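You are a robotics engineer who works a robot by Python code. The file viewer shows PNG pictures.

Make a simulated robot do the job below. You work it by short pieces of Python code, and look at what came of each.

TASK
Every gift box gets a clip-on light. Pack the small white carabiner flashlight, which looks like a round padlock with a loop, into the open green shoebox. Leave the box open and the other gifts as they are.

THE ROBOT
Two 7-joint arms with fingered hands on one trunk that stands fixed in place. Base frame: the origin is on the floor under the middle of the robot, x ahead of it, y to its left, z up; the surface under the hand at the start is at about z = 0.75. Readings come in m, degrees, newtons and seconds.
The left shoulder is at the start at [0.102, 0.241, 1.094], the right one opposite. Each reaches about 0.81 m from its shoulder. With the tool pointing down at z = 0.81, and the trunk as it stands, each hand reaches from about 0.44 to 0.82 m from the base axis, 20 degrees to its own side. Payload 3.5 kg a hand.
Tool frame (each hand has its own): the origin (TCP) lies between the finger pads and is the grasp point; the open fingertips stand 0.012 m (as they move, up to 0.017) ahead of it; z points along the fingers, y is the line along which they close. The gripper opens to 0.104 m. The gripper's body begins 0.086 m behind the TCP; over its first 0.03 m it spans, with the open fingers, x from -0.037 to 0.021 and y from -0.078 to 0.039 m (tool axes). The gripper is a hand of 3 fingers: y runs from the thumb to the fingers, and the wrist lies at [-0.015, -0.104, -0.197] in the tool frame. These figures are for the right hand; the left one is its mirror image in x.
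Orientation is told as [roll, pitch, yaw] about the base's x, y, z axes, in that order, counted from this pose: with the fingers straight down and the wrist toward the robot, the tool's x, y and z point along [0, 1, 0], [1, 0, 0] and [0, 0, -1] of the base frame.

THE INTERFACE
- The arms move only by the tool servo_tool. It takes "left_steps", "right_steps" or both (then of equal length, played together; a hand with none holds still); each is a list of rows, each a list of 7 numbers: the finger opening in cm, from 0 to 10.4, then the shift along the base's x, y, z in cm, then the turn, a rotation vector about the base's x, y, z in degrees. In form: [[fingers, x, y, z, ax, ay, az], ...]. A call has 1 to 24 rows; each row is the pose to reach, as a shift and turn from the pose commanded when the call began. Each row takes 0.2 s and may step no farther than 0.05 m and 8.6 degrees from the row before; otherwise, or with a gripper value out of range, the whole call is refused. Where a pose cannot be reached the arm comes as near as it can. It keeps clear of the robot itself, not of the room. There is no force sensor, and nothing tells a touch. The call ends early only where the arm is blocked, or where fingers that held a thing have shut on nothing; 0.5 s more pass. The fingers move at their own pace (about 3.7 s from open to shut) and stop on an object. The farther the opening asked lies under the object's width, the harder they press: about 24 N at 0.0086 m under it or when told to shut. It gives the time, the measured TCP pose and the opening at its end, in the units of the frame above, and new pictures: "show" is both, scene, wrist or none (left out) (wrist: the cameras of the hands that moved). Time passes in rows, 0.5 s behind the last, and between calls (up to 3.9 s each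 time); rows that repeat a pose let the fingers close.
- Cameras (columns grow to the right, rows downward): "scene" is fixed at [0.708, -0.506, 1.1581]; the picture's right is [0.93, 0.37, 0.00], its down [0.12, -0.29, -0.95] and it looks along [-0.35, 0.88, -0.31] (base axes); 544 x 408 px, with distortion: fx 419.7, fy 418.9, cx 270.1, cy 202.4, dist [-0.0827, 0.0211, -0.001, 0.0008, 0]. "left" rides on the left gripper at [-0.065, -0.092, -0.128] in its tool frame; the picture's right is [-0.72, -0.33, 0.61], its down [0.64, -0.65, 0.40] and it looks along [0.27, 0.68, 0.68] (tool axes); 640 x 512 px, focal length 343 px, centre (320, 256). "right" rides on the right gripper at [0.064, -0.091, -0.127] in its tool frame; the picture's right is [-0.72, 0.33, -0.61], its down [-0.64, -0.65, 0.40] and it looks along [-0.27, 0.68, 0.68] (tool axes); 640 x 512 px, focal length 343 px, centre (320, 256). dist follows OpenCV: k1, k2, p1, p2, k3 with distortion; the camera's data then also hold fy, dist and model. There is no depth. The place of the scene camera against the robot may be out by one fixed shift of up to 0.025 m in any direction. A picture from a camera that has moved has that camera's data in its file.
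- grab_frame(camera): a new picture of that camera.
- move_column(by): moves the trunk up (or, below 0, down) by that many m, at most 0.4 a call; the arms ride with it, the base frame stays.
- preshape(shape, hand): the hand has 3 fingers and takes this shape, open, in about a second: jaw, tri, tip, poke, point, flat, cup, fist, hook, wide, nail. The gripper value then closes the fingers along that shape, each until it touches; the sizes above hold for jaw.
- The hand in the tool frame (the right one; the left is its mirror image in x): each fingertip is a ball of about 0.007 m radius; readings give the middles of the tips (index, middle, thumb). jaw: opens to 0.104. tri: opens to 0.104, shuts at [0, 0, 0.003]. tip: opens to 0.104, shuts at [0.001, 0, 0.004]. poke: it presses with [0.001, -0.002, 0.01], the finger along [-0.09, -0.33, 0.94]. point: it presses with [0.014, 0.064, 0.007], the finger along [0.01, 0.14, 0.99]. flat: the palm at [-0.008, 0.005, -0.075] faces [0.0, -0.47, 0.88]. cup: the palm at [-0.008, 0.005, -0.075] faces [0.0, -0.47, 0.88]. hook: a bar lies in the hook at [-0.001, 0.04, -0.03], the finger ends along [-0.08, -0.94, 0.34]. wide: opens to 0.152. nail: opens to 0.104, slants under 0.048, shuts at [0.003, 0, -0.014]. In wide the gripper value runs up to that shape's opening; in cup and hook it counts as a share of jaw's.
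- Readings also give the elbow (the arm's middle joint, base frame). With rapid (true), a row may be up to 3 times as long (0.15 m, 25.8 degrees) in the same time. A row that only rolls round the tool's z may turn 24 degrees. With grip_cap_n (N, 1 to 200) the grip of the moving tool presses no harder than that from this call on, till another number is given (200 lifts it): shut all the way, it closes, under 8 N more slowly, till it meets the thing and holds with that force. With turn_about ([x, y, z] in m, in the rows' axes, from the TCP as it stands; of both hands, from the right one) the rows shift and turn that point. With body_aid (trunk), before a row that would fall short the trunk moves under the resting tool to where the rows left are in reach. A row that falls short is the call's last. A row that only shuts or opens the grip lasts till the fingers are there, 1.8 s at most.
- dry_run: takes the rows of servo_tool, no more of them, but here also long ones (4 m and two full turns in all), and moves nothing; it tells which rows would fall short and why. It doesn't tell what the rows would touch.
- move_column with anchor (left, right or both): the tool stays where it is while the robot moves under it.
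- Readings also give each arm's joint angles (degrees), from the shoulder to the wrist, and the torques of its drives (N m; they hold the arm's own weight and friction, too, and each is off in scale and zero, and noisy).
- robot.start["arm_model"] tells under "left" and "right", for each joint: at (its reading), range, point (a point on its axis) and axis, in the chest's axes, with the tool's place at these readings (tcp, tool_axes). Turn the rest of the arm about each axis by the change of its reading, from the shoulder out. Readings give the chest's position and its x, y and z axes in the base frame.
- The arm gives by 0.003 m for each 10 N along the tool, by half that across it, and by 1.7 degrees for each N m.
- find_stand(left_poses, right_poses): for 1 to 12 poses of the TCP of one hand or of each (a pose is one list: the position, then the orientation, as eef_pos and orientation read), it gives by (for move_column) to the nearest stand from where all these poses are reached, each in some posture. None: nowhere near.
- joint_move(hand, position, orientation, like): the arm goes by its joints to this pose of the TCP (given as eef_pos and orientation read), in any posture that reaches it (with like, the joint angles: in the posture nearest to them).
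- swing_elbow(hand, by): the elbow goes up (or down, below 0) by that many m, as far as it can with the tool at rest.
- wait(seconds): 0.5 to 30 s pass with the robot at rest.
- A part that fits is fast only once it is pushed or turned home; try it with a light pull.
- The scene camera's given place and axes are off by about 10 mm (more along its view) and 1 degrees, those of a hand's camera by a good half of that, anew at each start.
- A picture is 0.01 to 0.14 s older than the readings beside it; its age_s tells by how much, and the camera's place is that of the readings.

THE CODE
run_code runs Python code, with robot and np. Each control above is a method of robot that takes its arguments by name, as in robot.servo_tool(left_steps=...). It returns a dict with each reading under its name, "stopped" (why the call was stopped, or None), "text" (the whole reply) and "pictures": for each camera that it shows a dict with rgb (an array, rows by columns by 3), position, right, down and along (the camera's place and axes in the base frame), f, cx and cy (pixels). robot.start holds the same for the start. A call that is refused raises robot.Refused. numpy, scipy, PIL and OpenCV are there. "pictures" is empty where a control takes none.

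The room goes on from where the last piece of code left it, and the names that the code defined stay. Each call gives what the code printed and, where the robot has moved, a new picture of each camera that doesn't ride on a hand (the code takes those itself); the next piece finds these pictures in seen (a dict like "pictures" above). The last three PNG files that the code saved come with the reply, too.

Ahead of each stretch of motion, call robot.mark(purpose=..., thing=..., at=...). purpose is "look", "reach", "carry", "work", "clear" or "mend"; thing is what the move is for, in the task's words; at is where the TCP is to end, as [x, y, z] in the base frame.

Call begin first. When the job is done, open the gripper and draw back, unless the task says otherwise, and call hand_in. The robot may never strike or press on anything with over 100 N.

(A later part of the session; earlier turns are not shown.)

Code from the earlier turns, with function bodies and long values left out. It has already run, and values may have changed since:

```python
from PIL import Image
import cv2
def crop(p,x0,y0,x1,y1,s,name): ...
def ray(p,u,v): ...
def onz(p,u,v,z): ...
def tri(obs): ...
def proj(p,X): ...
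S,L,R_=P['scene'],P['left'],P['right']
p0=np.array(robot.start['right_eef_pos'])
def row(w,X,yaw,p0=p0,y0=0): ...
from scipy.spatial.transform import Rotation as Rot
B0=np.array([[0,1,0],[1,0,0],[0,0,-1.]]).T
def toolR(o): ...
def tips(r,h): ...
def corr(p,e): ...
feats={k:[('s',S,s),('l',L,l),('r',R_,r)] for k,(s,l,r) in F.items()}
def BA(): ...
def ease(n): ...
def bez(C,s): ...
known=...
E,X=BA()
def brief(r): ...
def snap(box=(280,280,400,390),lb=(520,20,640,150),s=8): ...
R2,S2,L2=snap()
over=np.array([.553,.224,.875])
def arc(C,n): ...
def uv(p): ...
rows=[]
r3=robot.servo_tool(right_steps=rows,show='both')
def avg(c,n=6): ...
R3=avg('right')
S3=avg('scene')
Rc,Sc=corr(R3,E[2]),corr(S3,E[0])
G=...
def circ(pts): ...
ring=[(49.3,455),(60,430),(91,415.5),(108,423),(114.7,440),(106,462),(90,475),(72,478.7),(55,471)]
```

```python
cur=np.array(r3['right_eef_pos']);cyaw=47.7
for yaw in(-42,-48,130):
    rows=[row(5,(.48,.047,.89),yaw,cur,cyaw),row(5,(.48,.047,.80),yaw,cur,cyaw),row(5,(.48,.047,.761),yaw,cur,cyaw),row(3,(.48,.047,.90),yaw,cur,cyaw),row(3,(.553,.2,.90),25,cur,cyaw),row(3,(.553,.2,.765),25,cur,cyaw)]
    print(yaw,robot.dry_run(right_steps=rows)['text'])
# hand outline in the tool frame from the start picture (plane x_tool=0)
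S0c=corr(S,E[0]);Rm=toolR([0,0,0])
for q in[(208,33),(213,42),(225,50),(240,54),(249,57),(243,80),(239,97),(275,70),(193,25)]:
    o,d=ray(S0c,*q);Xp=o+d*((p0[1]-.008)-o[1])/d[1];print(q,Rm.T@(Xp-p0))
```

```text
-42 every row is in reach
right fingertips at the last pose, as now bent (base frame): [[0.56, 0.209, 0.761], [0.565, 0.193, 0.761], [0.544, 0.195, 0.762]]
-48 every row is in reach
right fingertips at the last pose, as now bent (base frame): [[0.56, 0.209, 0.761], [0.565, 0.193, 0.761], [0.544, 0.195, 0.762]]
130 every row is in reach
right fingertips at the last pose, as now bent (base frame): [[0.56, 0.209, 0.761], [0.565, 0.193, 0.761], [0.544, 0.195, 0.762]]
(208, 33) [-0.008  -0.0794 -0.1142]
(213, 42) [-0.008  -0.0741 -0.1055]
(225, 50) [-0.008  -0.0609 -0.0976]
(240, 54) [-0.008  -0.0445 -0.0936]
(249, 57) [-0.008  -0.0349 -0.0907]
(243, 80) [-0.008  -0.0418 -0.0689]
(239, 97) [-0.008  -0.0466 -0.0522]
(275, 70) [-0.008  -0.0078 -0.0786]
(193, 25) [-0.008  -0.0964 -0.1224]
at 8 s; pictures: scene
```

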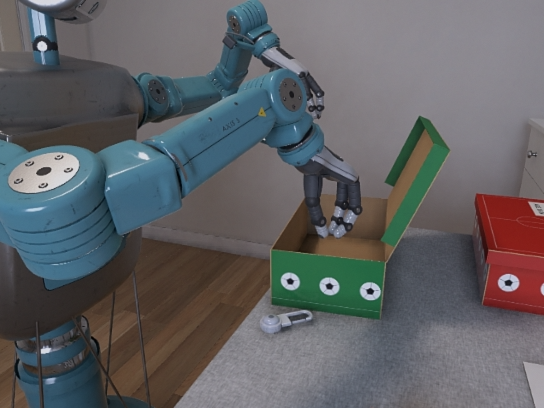

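```python
def Rz(y):return Rot.from_euler('z',y,degrees=True)
def ori(yaw,pitch=0):return Rz(yaw)*Rot.from_euler('y',pitch,degrees=True)
curR=Rot.from_euler('xyz',r3['right_orientation'],degrees=True)
def row2(w,p,Rt):return [float(w),*((np.array(p)-cur)*100),*(Rt*curR.inv()).as_rotvec(degrees=True)]
pre=np.array([.4808,.0474,.788]);n=18
rows=[]
for i,(p,e) in enumerate(arc([cur,[.50,.045,.92],[.481,.046,.88],pre],n)):
    rows.append(row2(min(5.2,1.1+4.1*(i+1)/9),p,ori(47.7-94.7*e,-2*e)))
d=robot.dry_run(right_steps=rows);print(d['text'])
if 'every row' in d['text']:
    robot.mark(purpose='mend',thing='small white carabiner flashlight',at=[.481,.0475,.761])
    r4=robot.servo_tool(right_steps=rows,show='both');cur=pre.copy();curR=ori(-47,-2);brief(r4);print(tips(r4,'right'))
    R4=avg('right');S4=avg('scene')
    Image.fromarray(R4['rgb']).resize((1280,1024),Image.LANCZOS).save('a.png');crop(S4,225,250,335,345,10,'b.png');crop(R4,240,240,380,400,7,'c.png')
```

```text
every row is in reach
right fingertips at the last pose, as now bent (base frame): [[0.492, 0.043, 0.784], [0.478, 0.033, 0.784], [0.474, 0.054, 0.784]]
{'stopped': None, 'time': 12.3, 'right_eef_pos': [0.4812, 0.0459, 0.7874], 'right_orientation': [0.1, -1.8, -46.8], 'right_width': 0.0498, 'right_fingertips': [[0.0055, 0.0328, 0.0034], [-0.0114, 0.0327, 0.0044], [-0.0014, -0.0339, 0.0026]], 'right_elbow': [0.3829, -0.1598, 1.0079], 'right_joint angles': [86.4, -9.7, -94.6, 82.0, 47.3, -115.1, 134.8], 'right_joint torques': [11.17, -2.26, 5.28, 1.77, -0.63, -0.34, 0.15]}
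[[0.5077 0.0257 0.785 ]
 [0.4954 0.0142 0.784 ]
 [0.457  0.0696 0.7837]]
at 12 s; pictures: scene, a.png, b.png, c.png
```

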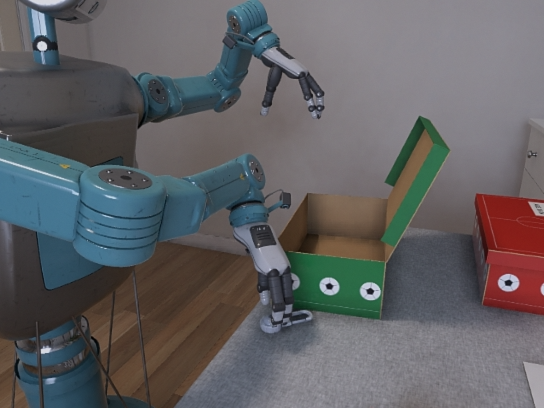

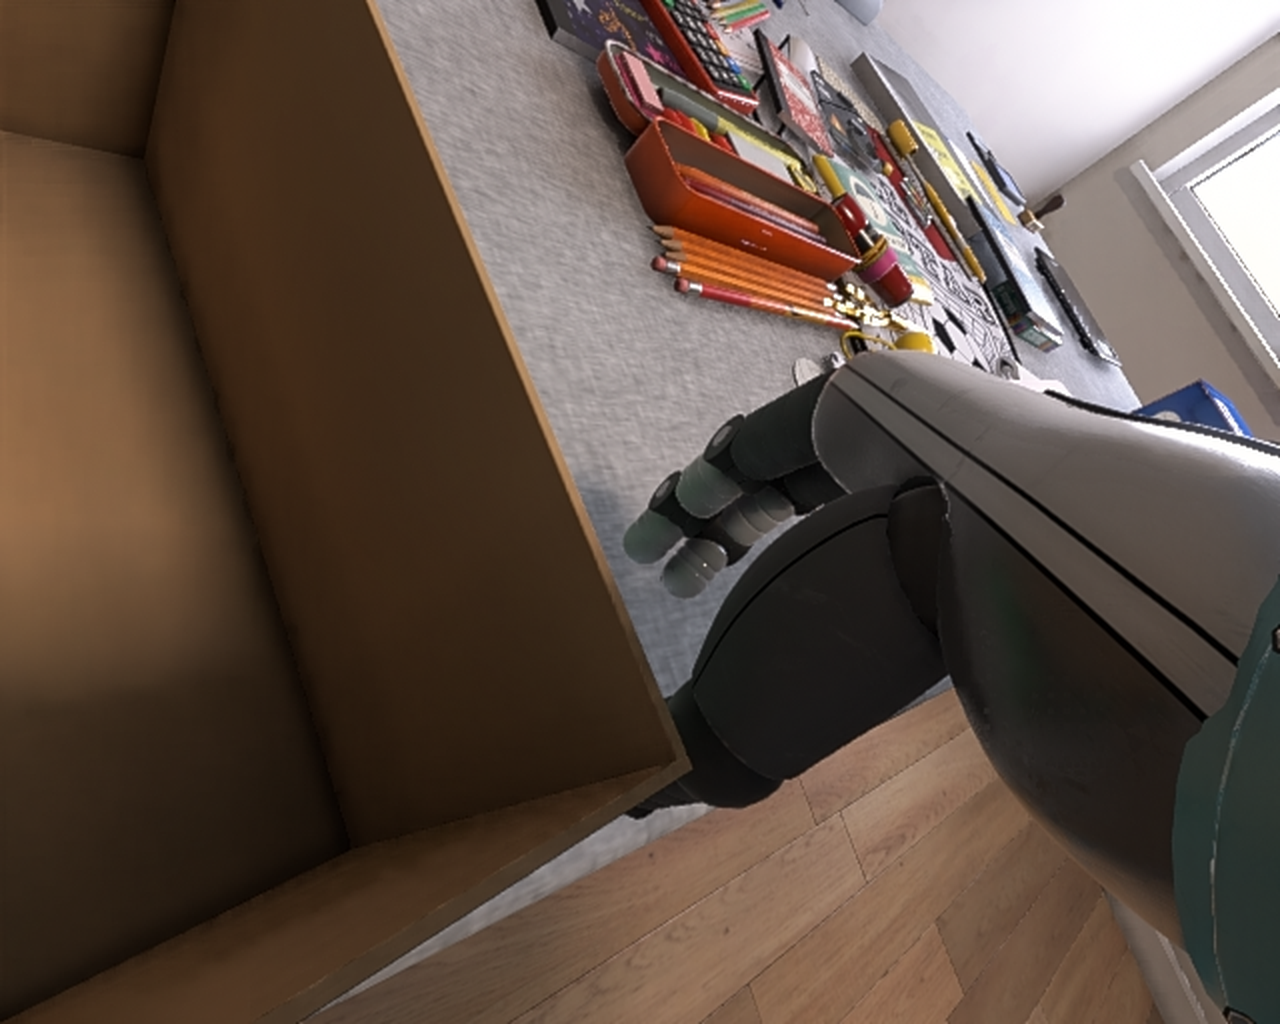

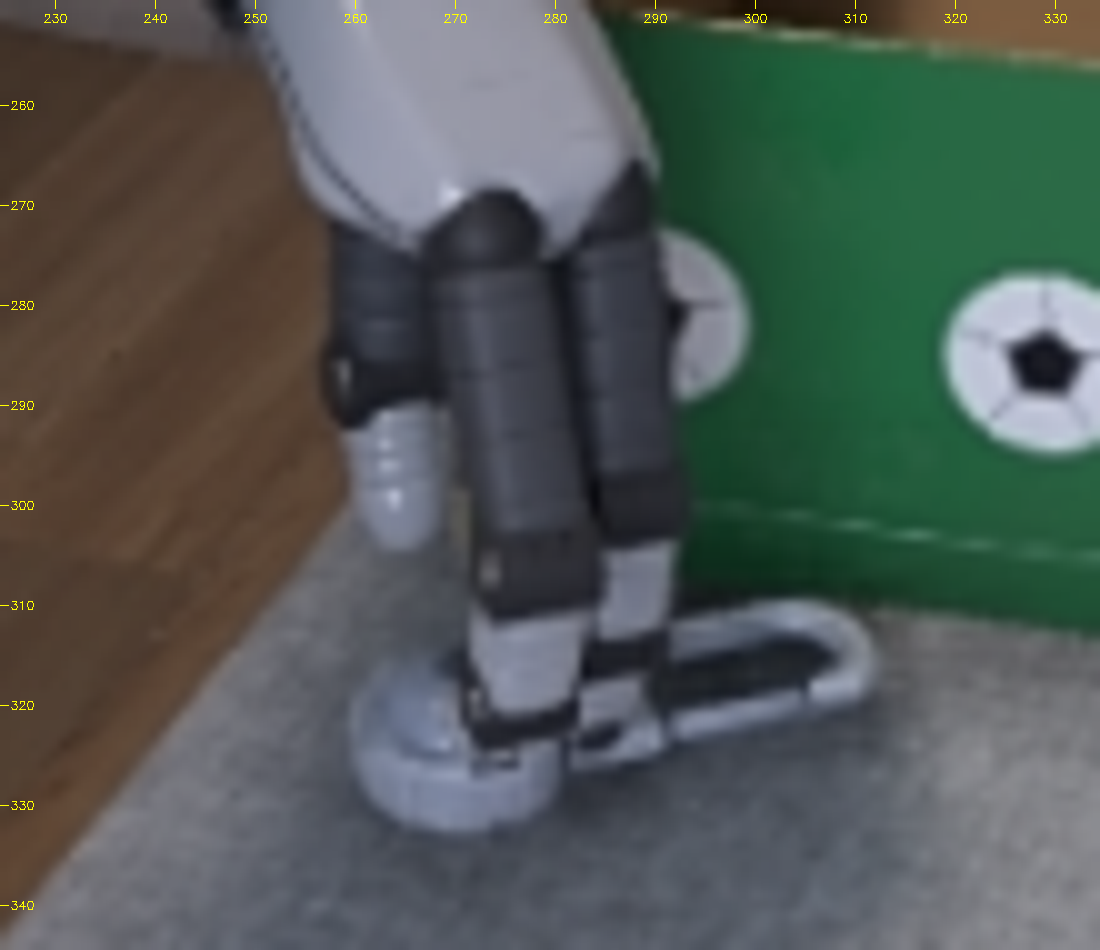

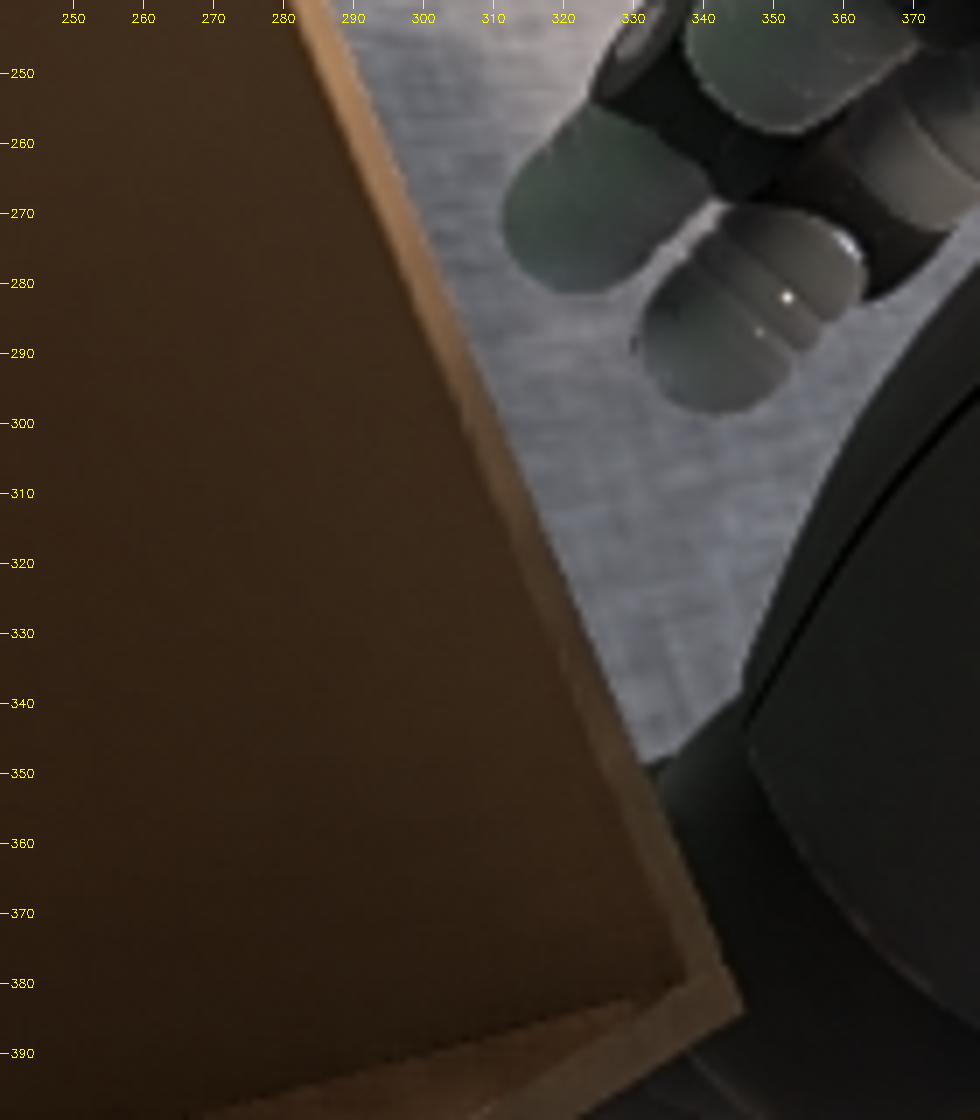

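```python
t4=tips(r4,'right');Sc4,Rc4=corr(S4,E[0]),corr(R4,E[2])
print([proj(Sc4,t) for t in t4],[proj(Rc4,t) for t in t4])
known+=[('s',S4,t4[2],(264.4,300.3),.7),('r',R4,t4[0],(322,271),1.2),('r',R4,t4[1],(341.4,288.3),1.2)]
feats['A']=[('s',S3,(271,249.5)),('r',R3,(48,313)),('r',R4,(342,381.5))]
feats['Abot']=[('s',S3,(271.3,304.5)),('r',R3,(36,357.5))]
feats['dome']=[('s',S3,(270.8,316)),('r',R3,(85.2,445.3))]
feats['ringc']=[('s',S3,(270.3,320.6)),('r',R3,(82.5,446))]
feats['floorB']=[('r',R4,(73,79)),('l',L,(511,153))]
feats['floorC']=[('r',R3,(195,60)),('l',L,(351,309))]
E,X=BA()
Sc4,Rc4=corr(S4,E[0]),corr(R4,E[2])
print('cam',Rc4['position'],proj(Sc4,Rc4['position']))
o,d=ray(Sc4,285,209);print('cam bottom',o+d*(Rc4['position'][1]-.015-o[1])/d[1])
crop(S4,210,150,330,260,9,'a.png')
```

```text
[array([282.314 , 318.8091]), array([272.2734, 321.6275]), array([263.3546, 299.2515])] [array([326.6295, 271.162 ]), array([345.2676, 289.5834]), array([292.5529, 378.3336])]
cost 59.55365697021382 82
[[-0.0059 -0.0107  0.0044 -0.0042 -0.0062 -0.0003]
 [-0.0013  0.0044 -0.0109  0.0112  0.0023  0.001 ]
 [ 0.0001 -0.     -0.0164 -0.0022  0.0039 -0.0092]]
slotA [0.6006 0.0546 0.7722] [0.0006 0.0005 0.0009]
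slotB [0.5815 0.0273 0.7715] [0.0006 0.0004 0.001 ]
gate [0.6414 0.0197 0.7586] [0.0008 0.0007 0.0011]
plateA [0.6223 0.0371 0.7624] [0.0007 0.0007 0.0011]
plateB [0.6088 0.0167 0.7626] [0.0007 0.0007 0.0011]
boxrim_fr [0.6449 0.1316 0.8605] [0.0007 0.0006 0.0007]
boxbot [0.6458 0.1307 0.7525] [0.0009 0.001  0.0013]
farlid [0.6052 0.4698 0.8597] [0.0016 0.0017 0.0018]
farnear [0.4162 0.4509 0.8571] [0.0012 0.0015 0.0021]
nb [0.8614 0.0878 0.7542] [0.0014 0.0016 0.0017]
ballg [0.6263 0.129  0.8042] [0.0008 0.0009 0.0011]
ballr [0.8491 0.2405 0.8049] [0.0015 0.002  0.0018]
ball1 [0.4894 0.1128 0.8047] [0.0005 0.0017 0.0021]
ball2 [0.5572 0.1206 0.8047] [0.0008 0.0013 0.0015]
A [0.4539 0.111  0.8584] [0.0003 0.0003 0.0006]
Abot [0.4547 0.1107 0.7493] [0.0005 0.0007 0.0018]
dome [0.4795 0.047  0.7706] [0.0005 0.0005 0.0015]
ringc [0.4791 0.0469 0.7617] [0.0005 0.0005 0.0015]
floorB [0.6561 0.1303 0.7401] [0.0042 0.0013 0.004 ]
floorC [0.6047 0.4656 0.7602] [0.0017 0.0022 0.0022]
cam [0.4596 0.1707 0.9208] [286.033  205.7746]
cam bottom [0.4631 0.1557 0.92  ]
at 12 s; pictures: a.png
```

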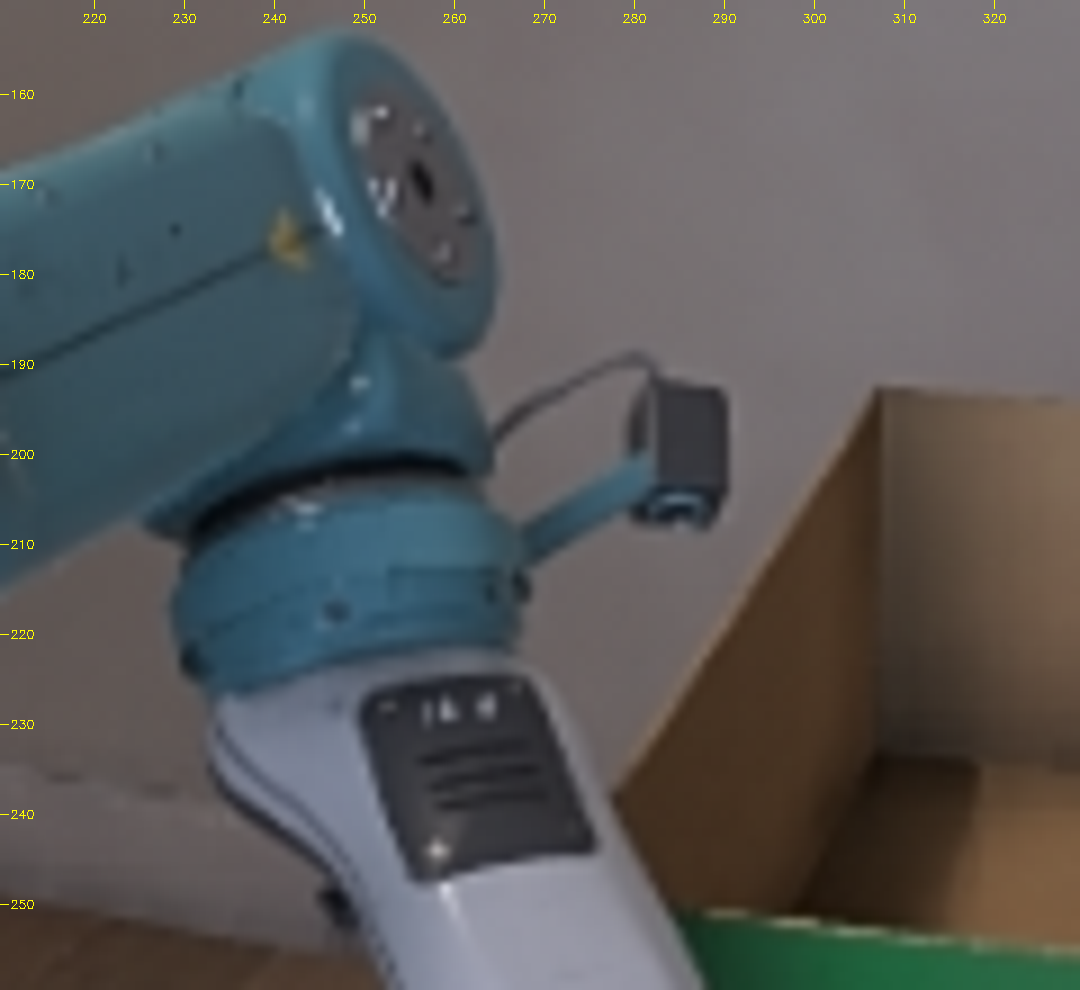

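```python
g=np.array([.4795,.0474,.7608])
robot.mark(purpose='mend',thing='small white carabiner flashlight',at=g.tolist())
rows=[row2(5.2,bez([cur,[g[0],g[1],.775],g],s),curR) for s in ease(5)]+[row2(0,g,curR)]
r5=robot.servo_tool(right_steps=rows,grip_cap_n=5,show='both');cur=g.copy();brief(r5);print(tips(r5,'right'))
R5=avg('right');S5=avg('scene')
Image.fromarray(R5['rgb']).save('a.png');crop(S5,240,290,320,355,14,'b.png')
def tipcirc(r):
    c,rad=circ(r['right_fingertips']);print('centre',c*1000,'radius',rad*1000)
tipcirc(r5)
```

```text
{'stopped': None, 'time': 15.4, 'right_eef_pos': [0.4789, 0.0478, 0.7636], 'right_orientation': [0.3, -1.4, -46.8], 'right_width': 0.0262, 'right_fingertips': [[0.0058, 0.0158, 0.0049], [-0.0111, 0.0162, 0.0043], [-0.0004, -0.03, 0.0031]], 'right_elbow': [0.3755, -0.1591, 0.9951], 'right_joint angles': [83.7, -10.0, -96.3, 80.1, 45.1, -112.5, 135.0], 'right_joint torques': [9.82, -0.06, 3.21, 0.25, -0.45, -0.29, 0.13]}
[[0.494  0.0402 0.7591]
 [0.482  0.0283 0.7596]
 [0.4581 0.0693 0.7598]]
centre [-3.1779 -6.3043] radius 23.857975456722794
at 15 s; pictures: scene, a.png, b.png
```

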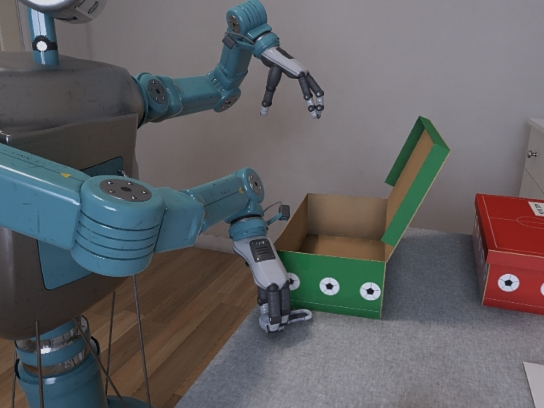

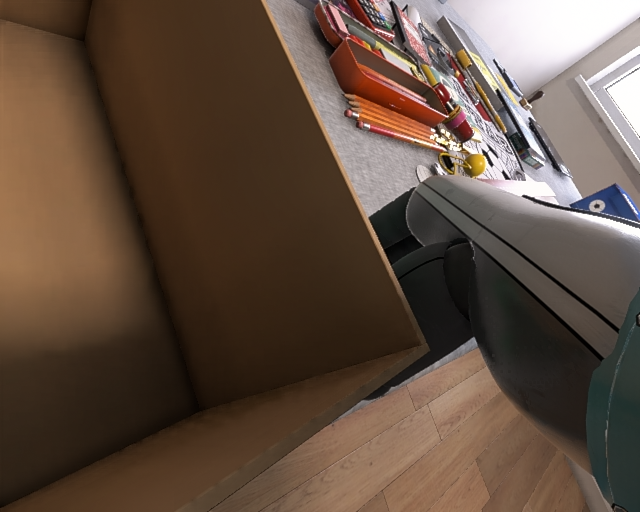

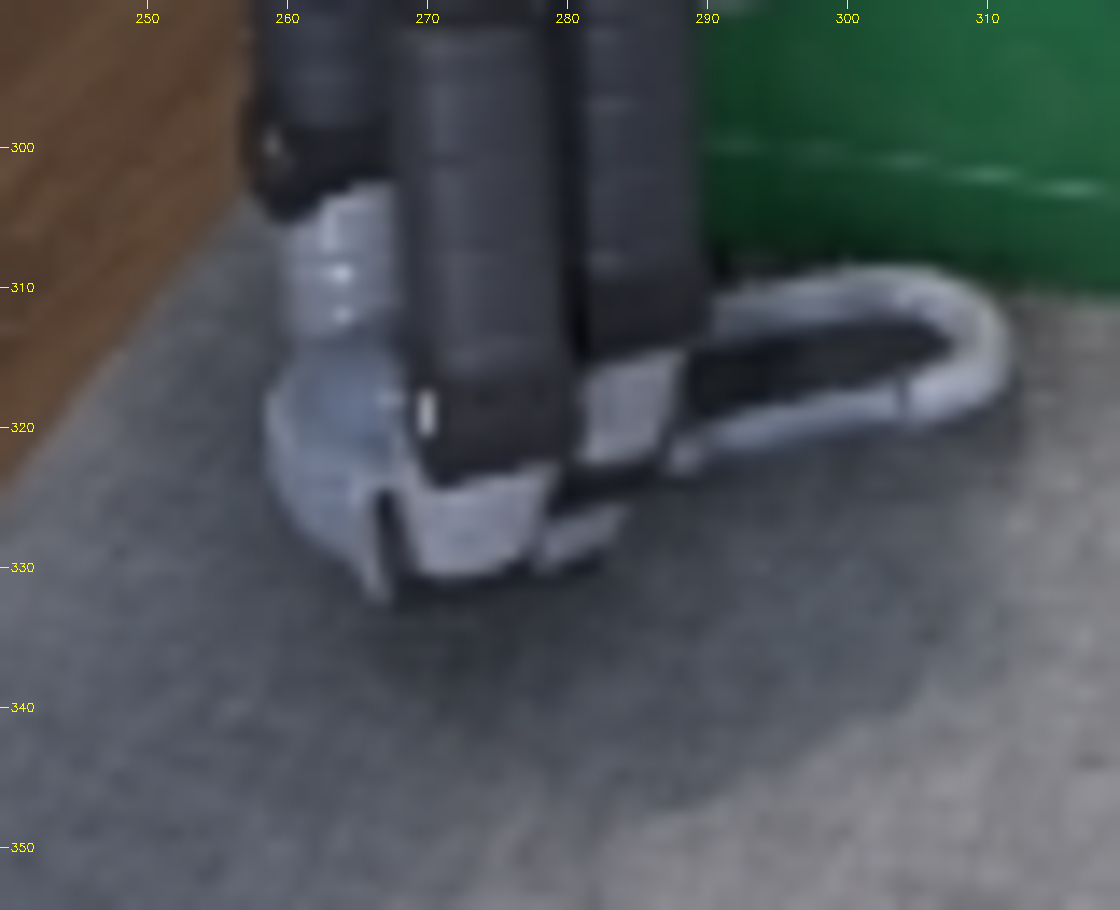

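```python
robot.mark(purpose='carry',thing='small white carabiner flashlight',at=[.553,.2,.767])
up=cur+[.003,-.003,.016]
rows=[row2(0,cur+np.array(d),curR) for d in([0,0,.002],[.001,-.001,.004],[.002,-.002,.007],[.003,-.003,.011],[.003,-.003,.016])]
r6=robot.servo_tool(right_steps=rows,show='both');cur=up.copy();brief(r6);print(tips(r6,'right'));tipcirc(r6)
R6=avg('right');S6=avg('scene')
Image.fromarray(R6['rgb']).save('a.png');crop(S6,240,290,320,355,14,'b.png')
```

```text
{'stopped': None, 'time': 16.9, 'right_eef_pos': [0.4834, 0.0438, 0.7764], 'right_orientation': [0.1, -1.8, -47.0], 'right_width': 0.0256, 'right_fingertips': [[0.0058, 0.0158, 0.0049], [-0.0111, 0.0162, 0.0043], [-0.0004, -0.03, 0.0031]], 'right_elbow': [0.3789, -0.1644, 0.999], 'right_joint angles': [85.0, -9.3, -95.1, 81.4, 45.7, -114.1, 134.4], 'right_joint torques': [12.05, -2.85, 4.77, 1.54, -0.51, -0.37, 0.25]}
[[0.4985 0.0361 0.772 ]
 [0.4864 0.0243 0.7726]
 [0.4627 0.0654 0.7724]]
centre [-3.1779 -6.3043] radius 23.857975456722794
at 17 s; pictures: scene, a.png, b.png
```

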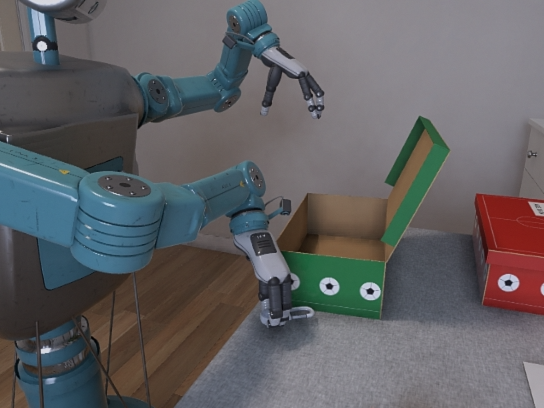

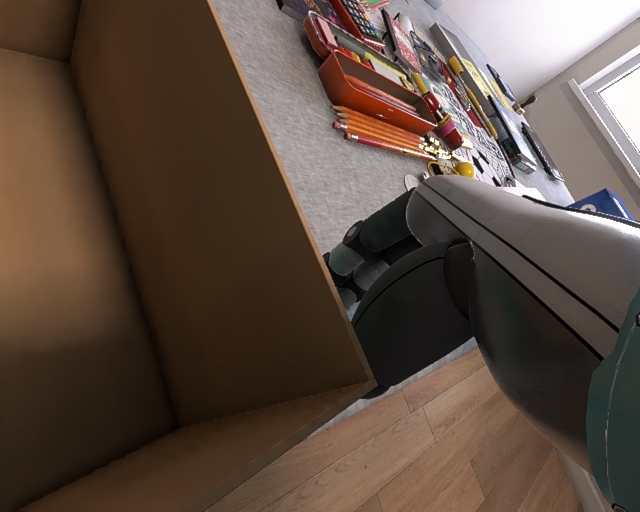

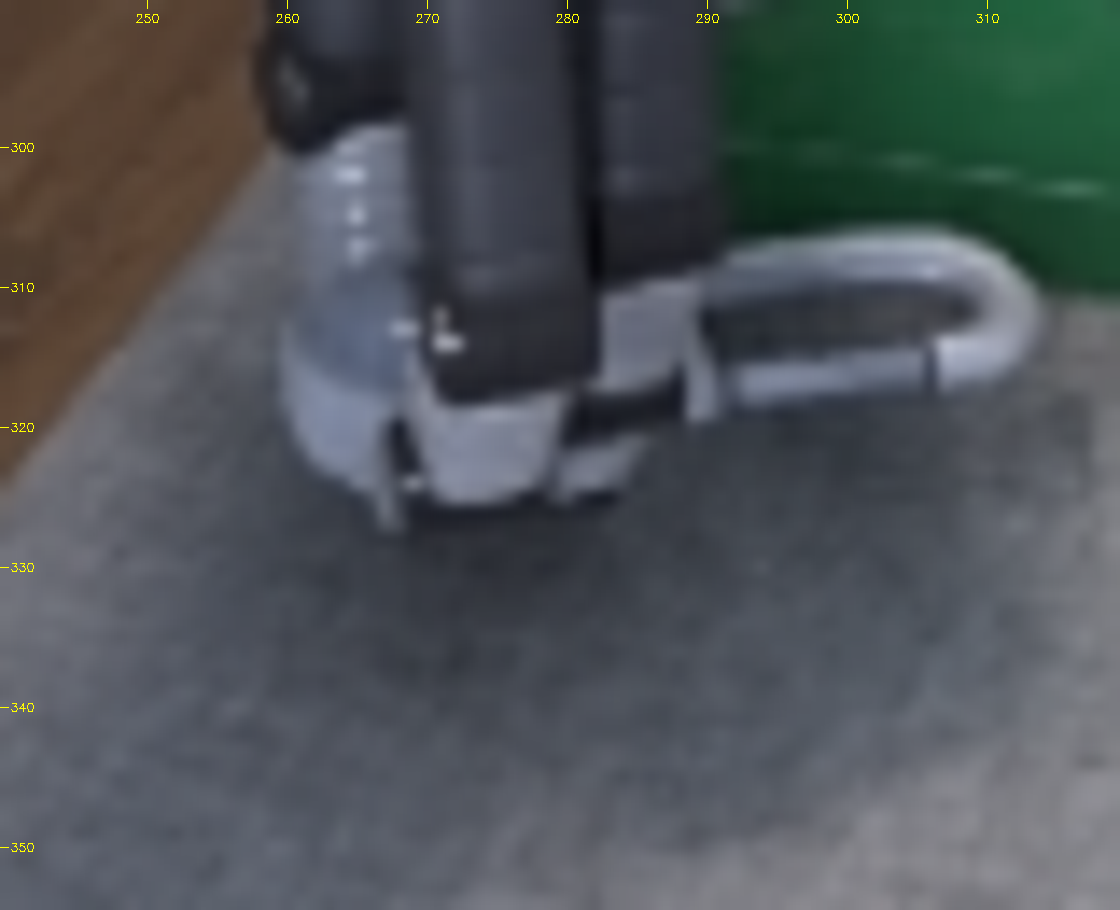

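```python
r7=robot.wait(seconds=1.0);brief(r7)
S7=avg('scene');crop(S7,240,290,320,355,14,'b.png')
def shift(a,b,box):
    x0,y0,x1,y1=box;A=cv2.cvtColor(a['rgb'],cv2.COLOR_RGB2GRAY).astype(np.float32);B=cv2.cvtColor(b['rgb'],cv2.COLOR_RGB2GRAY).astype(np.float32)
    W=np.array([[1,0,x0],[0,1,y0]],np.float32);c,W=cv2.findTransformECC(A[y0:y1,x0:x1],B,W,cv2.MOTION_TRANSLATION,(3,100,1e-6),None,1);return c,W[:,2]-[x0,y0]
print(shift(S6,S7,(298,304,316,320)),shift(S6,S7,(258,310,267,326)),shift(S6,S7,(270,300,290,326)))
```

```text
{'stopped': None, 'time': 17.9, 'right_eef_pos': [0.4833, 0.044, 0.7762], 'right_orientation': [0.0, -1.8, -46.8], 'right_width': 0.0256, 'right_fingertips': [[0.0058, 0.0158, 0.0049], [-0.0111, 0.0162, 0.0043], [-0.0004, -0.03, 0.0031]], 'right_elbow': [0.3789, -0.1644, 0.999], 'right_joint angles': [85.0, -9.3, -95.2, 81.4, 45.7, -114.1, 134.4], 'right_joint torques': [12.19, -2.31, 4.73, 1.72, -0.53, -0.28, 0.12]}
(0.9956783046651602, array([-0.0961, -0.048 ])) (0.9972431745952753, array([-0.0558,  0.0069])) (0.9915003124176262, array([-0.1298, -0.0222]))
at 18 s; pictures: scene, b.png
```

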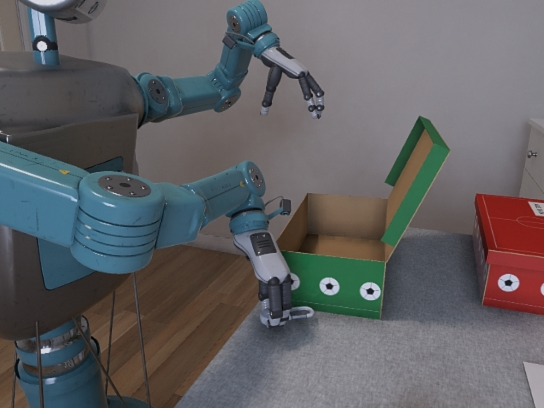

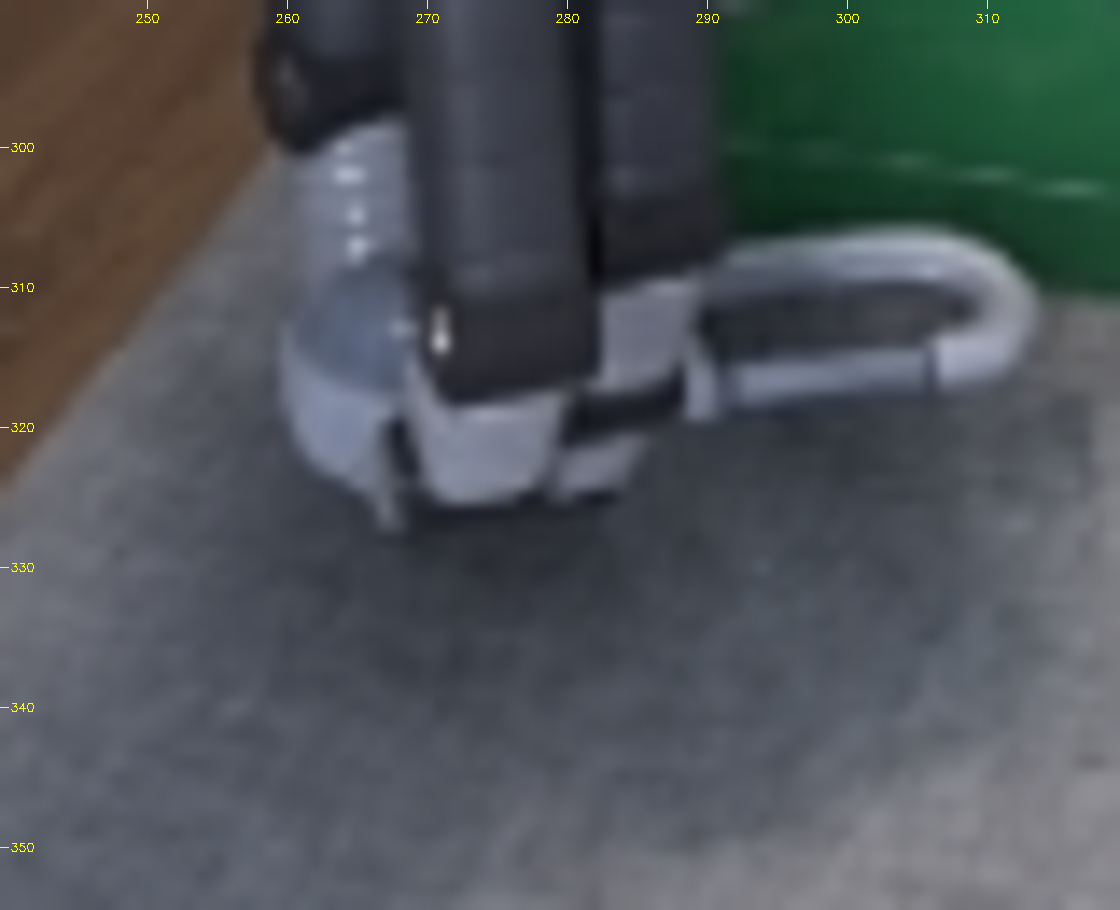

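```python
A0=X['A'][:2];u=X['boxrim_fr'][:2]-A0;u/=np.linalg.norm(u);v=np.array([-u[1],u[0]])
def trap(n,k=4):
    w=np.minimum(1,np.minimum(np.arange(1,n+1),np.arange(n,0,-1))/k);return np.cumsum(w)/w.sum()
def arc2(C,es):
    ss=np.linspace(0,1,400);pts=np.array([bez(C,s) for s in ss]);l=np.r_[0,np.cumsum(np.linalg.norm(np.diff(pts,axis=0),axis=1))]
    return [(bez(C,np.interp(e*l[-1],l,ss)),e) for e in es]
over=np.array([.548,.200,.865]);fy=15
C=[cur,[.490,.040,.85],[.50,.02,.93],[.52,.06,.92],[.548,.19,.92],over]
rows=[]
for p,e in arc2(C,trap(24,3)):
    s=np.clip((e-.33)/.67,0,1);s=.5*s+.5*s*s*(3-2*s);Rt=ori(-47+(fy+47)*s,-2);Rm=Rt.as_matrix()@B0;rows.append(row2(0,p,Rt))
    print(p,round(-47+(fy+47)*s),'thumb',uv(p+Rm@[.008,-.04,.012]),'loop',uv(p+Rm@[.072,-.016,.016]),'finger',uv(p+Rm@[-.02,.05,0])[0].round(3))
print(robot.dry_run(right_steps=rows)['text'])
print(robot.dry_run(right_steps=rows[1::2]+[row2(0,[.548,.2,.766],ori(fy,-2))])['text'])
```

```text
[0.483  0.0441 0.7813] -47 thumb [ 0.0044 -0.0331  0.7679] loop [ 0.0701 -0.0141  0.7647] finger 0.036
[0.4839 0.0434 0.7903] -47 thumb [ 0.0052 -0.0339  0.7769] loop [ 0.0709 -0.0149  0.7737] finger 0.036
[0.4854 0.0422 0.8037] -47 thumb [ 0.0066 -0.0353  0.7903] loop [ 0.0723 -0.0162  0.7872] finger 0.038
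[0.4871 0.041  0.8172] -47 thumb [ 0.0081 -0.0367  0.8038] loop [ 0.0738 -0.0176  0.8006] finger 0.039
[0.4889 0.04   0.8306] -47 thumb [ 0.0099 -0.0379  0.8172] loop [ 0.0756 -0.0188  0.8141] finger 0.041
[0.4911 0.0394 0.844 ] -47 thumb [ 0.0119 -0.0387  0.8306] loop [ 0.0776 -0.0196  0.8275] finger 0.043
[0.4936 0.0396 0.8574] -47 thumb [ 0.0145 -0.0387  0.844 ] loop [ 0.0802 -0.0197  0.8408] finger 0.046
[0.4967 0.0412 0.8705] -47 thumb [ 0.0177 -0.0375  0.8571] loop [ 0.0834 -0.0185  0.8539] finger 0.049
[0.5005 0.0449 0.883 ] -45 thumb [ 0.0207 -0.0348  0.8696] loop [ 0.0858 -0.0138  0.8664] finger 0.055
[0.505  0.0515 0.8939] -42 thumb [ 0.024  -0.0298  0.8805] loop [ 0.0879 -0.0053  0.8774] finger 0.063
[0.5099 0.061  0.9022] -38 thumb [ 0.0277 -0.0222  0.8888] loop [0.0898 0.0064 0.8856] finger 0.072
[0.5147 0.0725 0.9074] -34 thumb [ 0.0313 -0.013   0.8941] loop [0.0911 0.0201 0.8909] finger 0.081
[0.5193 0.085  0.9103] -29 thumb [ 0.0347 -0.0033  0.8969] loop [0.0916 0.0347 0.8937] finger 0.091
[0.5235 0.0979 0.9114] -24 thumb [0.0378 0.0066 0.898 ] loop [0.0912 0.0493 0.8948] finger 0.101
[0.5274 0.1109 0.9111] -19 thumb [0.0408 0.0163 0.8977] loop [0.0901 0.0637 0.8946] finger 0.11
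[0.5311 0.1239 0.9098] -14 thumb [0.0437 0.0258 0.8964] loop [0.0885 0.0775 0.8933] finger 0.118
[0.5345 0.1369 0.9075] -9 thumb [0.0467 0.0351 0.8942] loop [0.0866 0.0906 0.891 ] finger 0.126
[0.5377 0.1497 0.9043] -4 thumb [0.0498 0.0442 0.8909] loop [0.0847 0.1031 0.8878] finger 0.133
[0.5406 0.1622 0.9   ] 1 thumb [0.053  0.0532 0.8866] loop [0.0829 0.1147 0.8835] finger 0.14
[0.5433 0.1743 0.8945] 5 thumb [0.0563 0.0619 0.8811] loop [0.0813 0.1256 0.8779] finger 0.145
[0.5456 0.1855 0.8871] 9 thumb [0.0593 0.0701 0.8738] loop [0.0799 0.1353 0.8706] finger 0.15
[0.5473 0.1948 0.8774] 12 thumb [0.0617 0.0769 0.864 ] loop [0.0786 0.1431 0.8609] finger 0.154
[0.5479 0.1989 0.8694] 14 thumb [0.0626 0.0796 0.856 ] loop [0.0775 0.1464 0.8528] finger 0.155
[0.548 0.2   0.865] 15 thumb [0.0628 0.0802 0.8516] loop [0.0768 0.1472 0.8485] finger 0.156
every row is in reach
right fingertips at the last pose, as now bent (base frame): [[0.562, 0.209, 0.86], [0.567, 0.193, 0.861], [0.519, 0.192, 0.861]]
every row is in reach
right fingertips at the last pose, as now bent (base frame): [[0.562, 0.209, 0.761], [0.567, 0.193, 0.762], [0.519, 0.192, 0.762]]
at 18 s; pictures: scene
```

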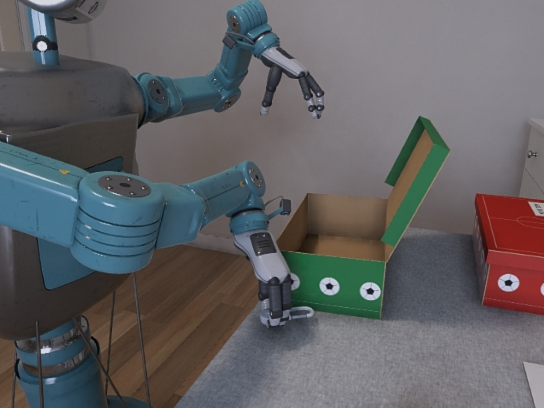

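```python
C=[cur,[.490,.040,.855],[.50,.018,.945],[.52,.06,.93],[.548,.19,.925],over]
rows=[]
for p,e in arc2(C,trap(24,3)):
    s=np.clip((e-.35)/.65,0,1);s=.5*s+.5*s*s*(3-2*s);rows.append(row2(0,p,ori(-47+(fy+47)*s,-2)))
robot.mark(purpose='carry',thing='small white carabiner flashlight',at=[.548,.2,.768])
r8=robot.servo_tool(right_steps=rows,show='both');cur=over.copy();curR=ori(fy,-2);brief(r8);tipcirc(r8)
R8,S8,L8=snap((210,120,410,320),(360,20,640,290))
```

```text
{'stopped': None, 'time': 23.2, 'right_eef_pos': [0.5483, 0.1993, 0.8652], 'right_orientation': [0.0, -2.0, 14.7], 'right_width': 0.0251, 'right_fingertips': [[0.0065, 0.0168, 0.0052], [-0.0111, 0.0162, 0.0043], [-0.0004, -0.03, 0.0031]], 'right_elbow': [0.3776, -0.1139, 1.076], 'right_joint angles': [99.6, -19.0, -93.4, 62.6, 50.7, -72.9, 73.9], 'right_joint torques': [12.0, -1.23, 4.85, 0.05, -0.66, 0.39, 0.21]}
centre [-1.5355 -5.9239] radius 24.10283856609595
at 23 s; pictures: scene, a.png, b.png, c.png
```

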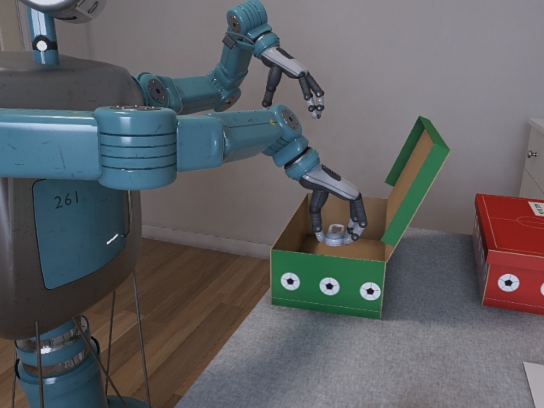

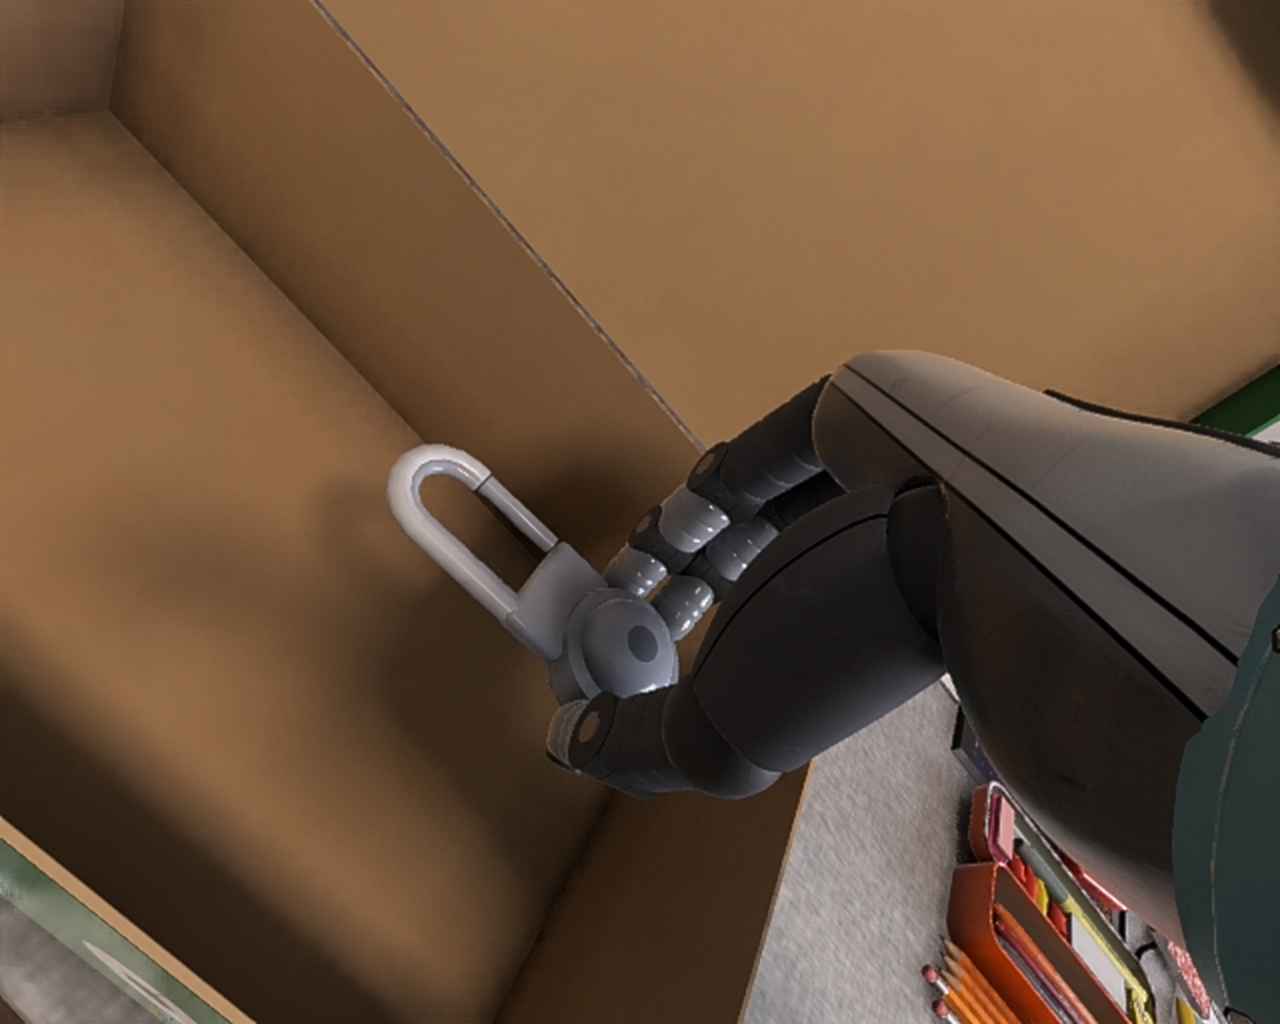

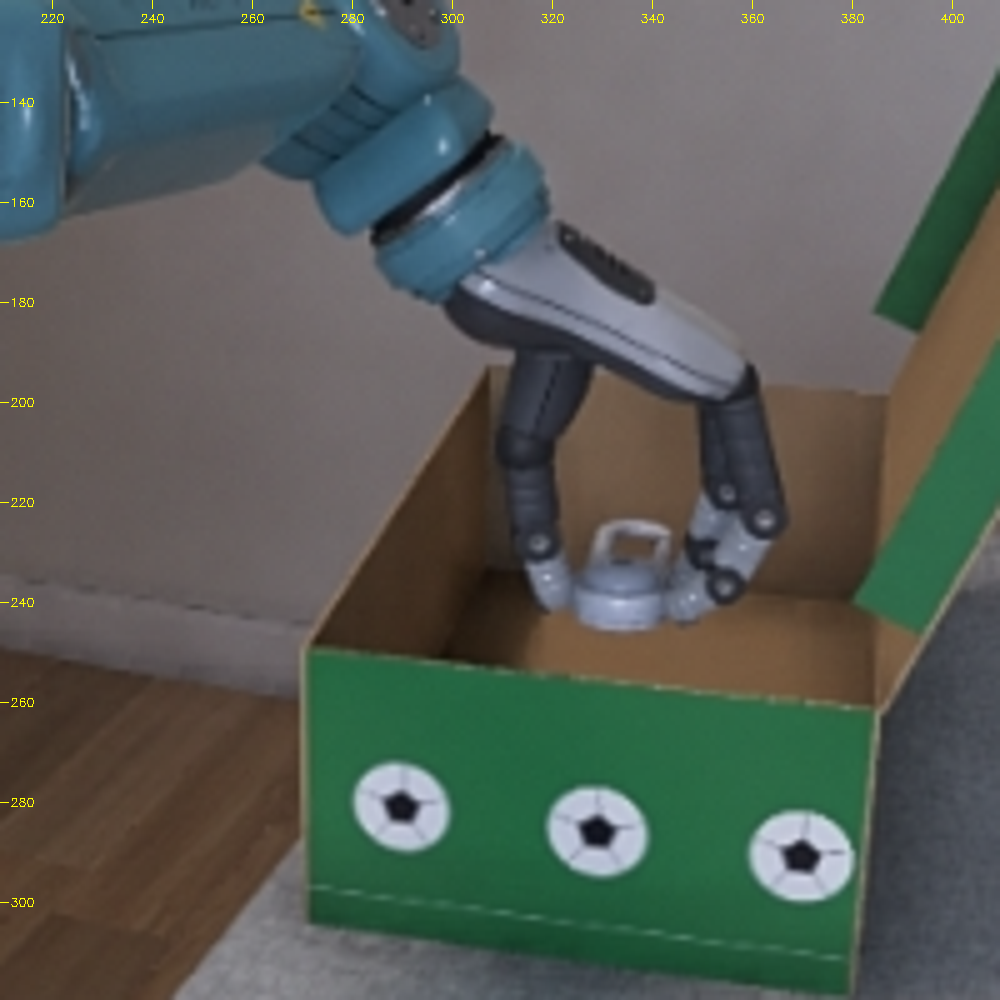

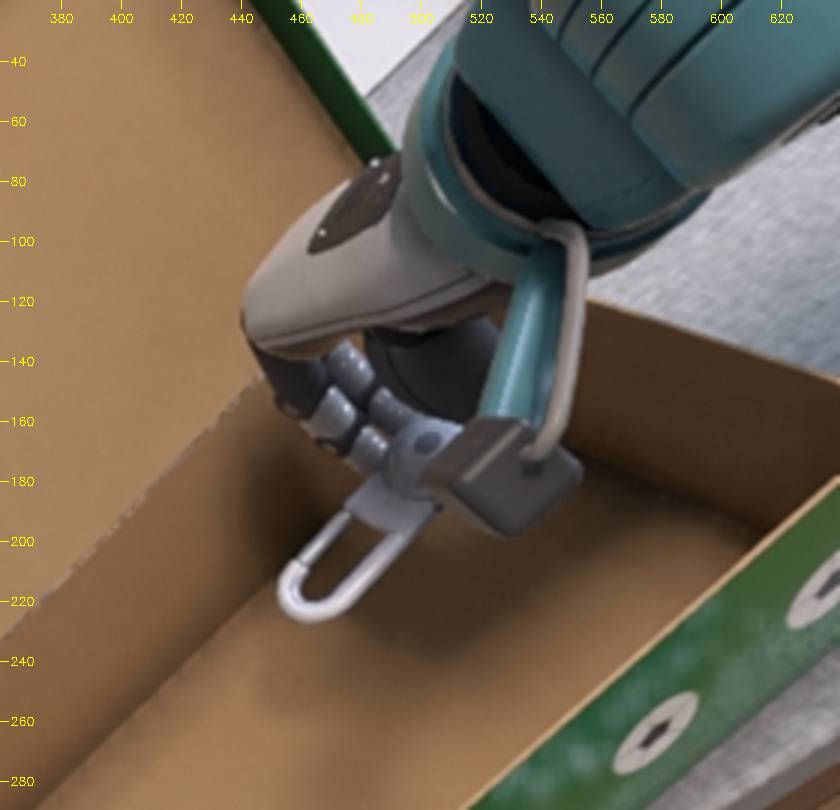

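```python
pl=np.array([.548,.200,.7675])
robot.mark(purpose='carry',thing='small white carabiner flashlight',at=pl.tolist())
rows=[row2(0,cur+(pl-cur)*s,curR) for s in ease(10)]
r9=robot.servo_tool(right_steps=rows,show='both');cur=pl.copy();brief(r9);tipcirc(r9)
R9,S9,L9=snap((210,120,410,320),(360,20,640,290))
print(shift(R8,R9,(190,218,250,270)))
```

```text
{'stopped': None, 'time': 25.7, 'right_eef_pos': [0.5482, 0.1989, 0.7658], 'right_orientation': [0.0, -2.0, 14.7], 'right_width': 0.025, 'right_fingertips': [[0.0059, 0.0161, 0.0047], [-0.0111, 0.0162, 0.0043], [-0.0012, -0.03, 0.0026]], 'right_elbow': [0.354, -0.1095, 1.0033], 'right_joint angles': [83.0, -20.7, -92.0, 54.9, 34.5, -67.8, 71.9], 'right_joint torques': [12.15, -3.59, 4.46, 2.0, -0.64, 0.43, 0.23]}
centre [-2.7313 -6.1674] radius 23.881725896236166
(0.8555324554280341, array([-0.5842,  0.7311]))
at 26 s; pictures: scene, a.png, b.png, c.png
```

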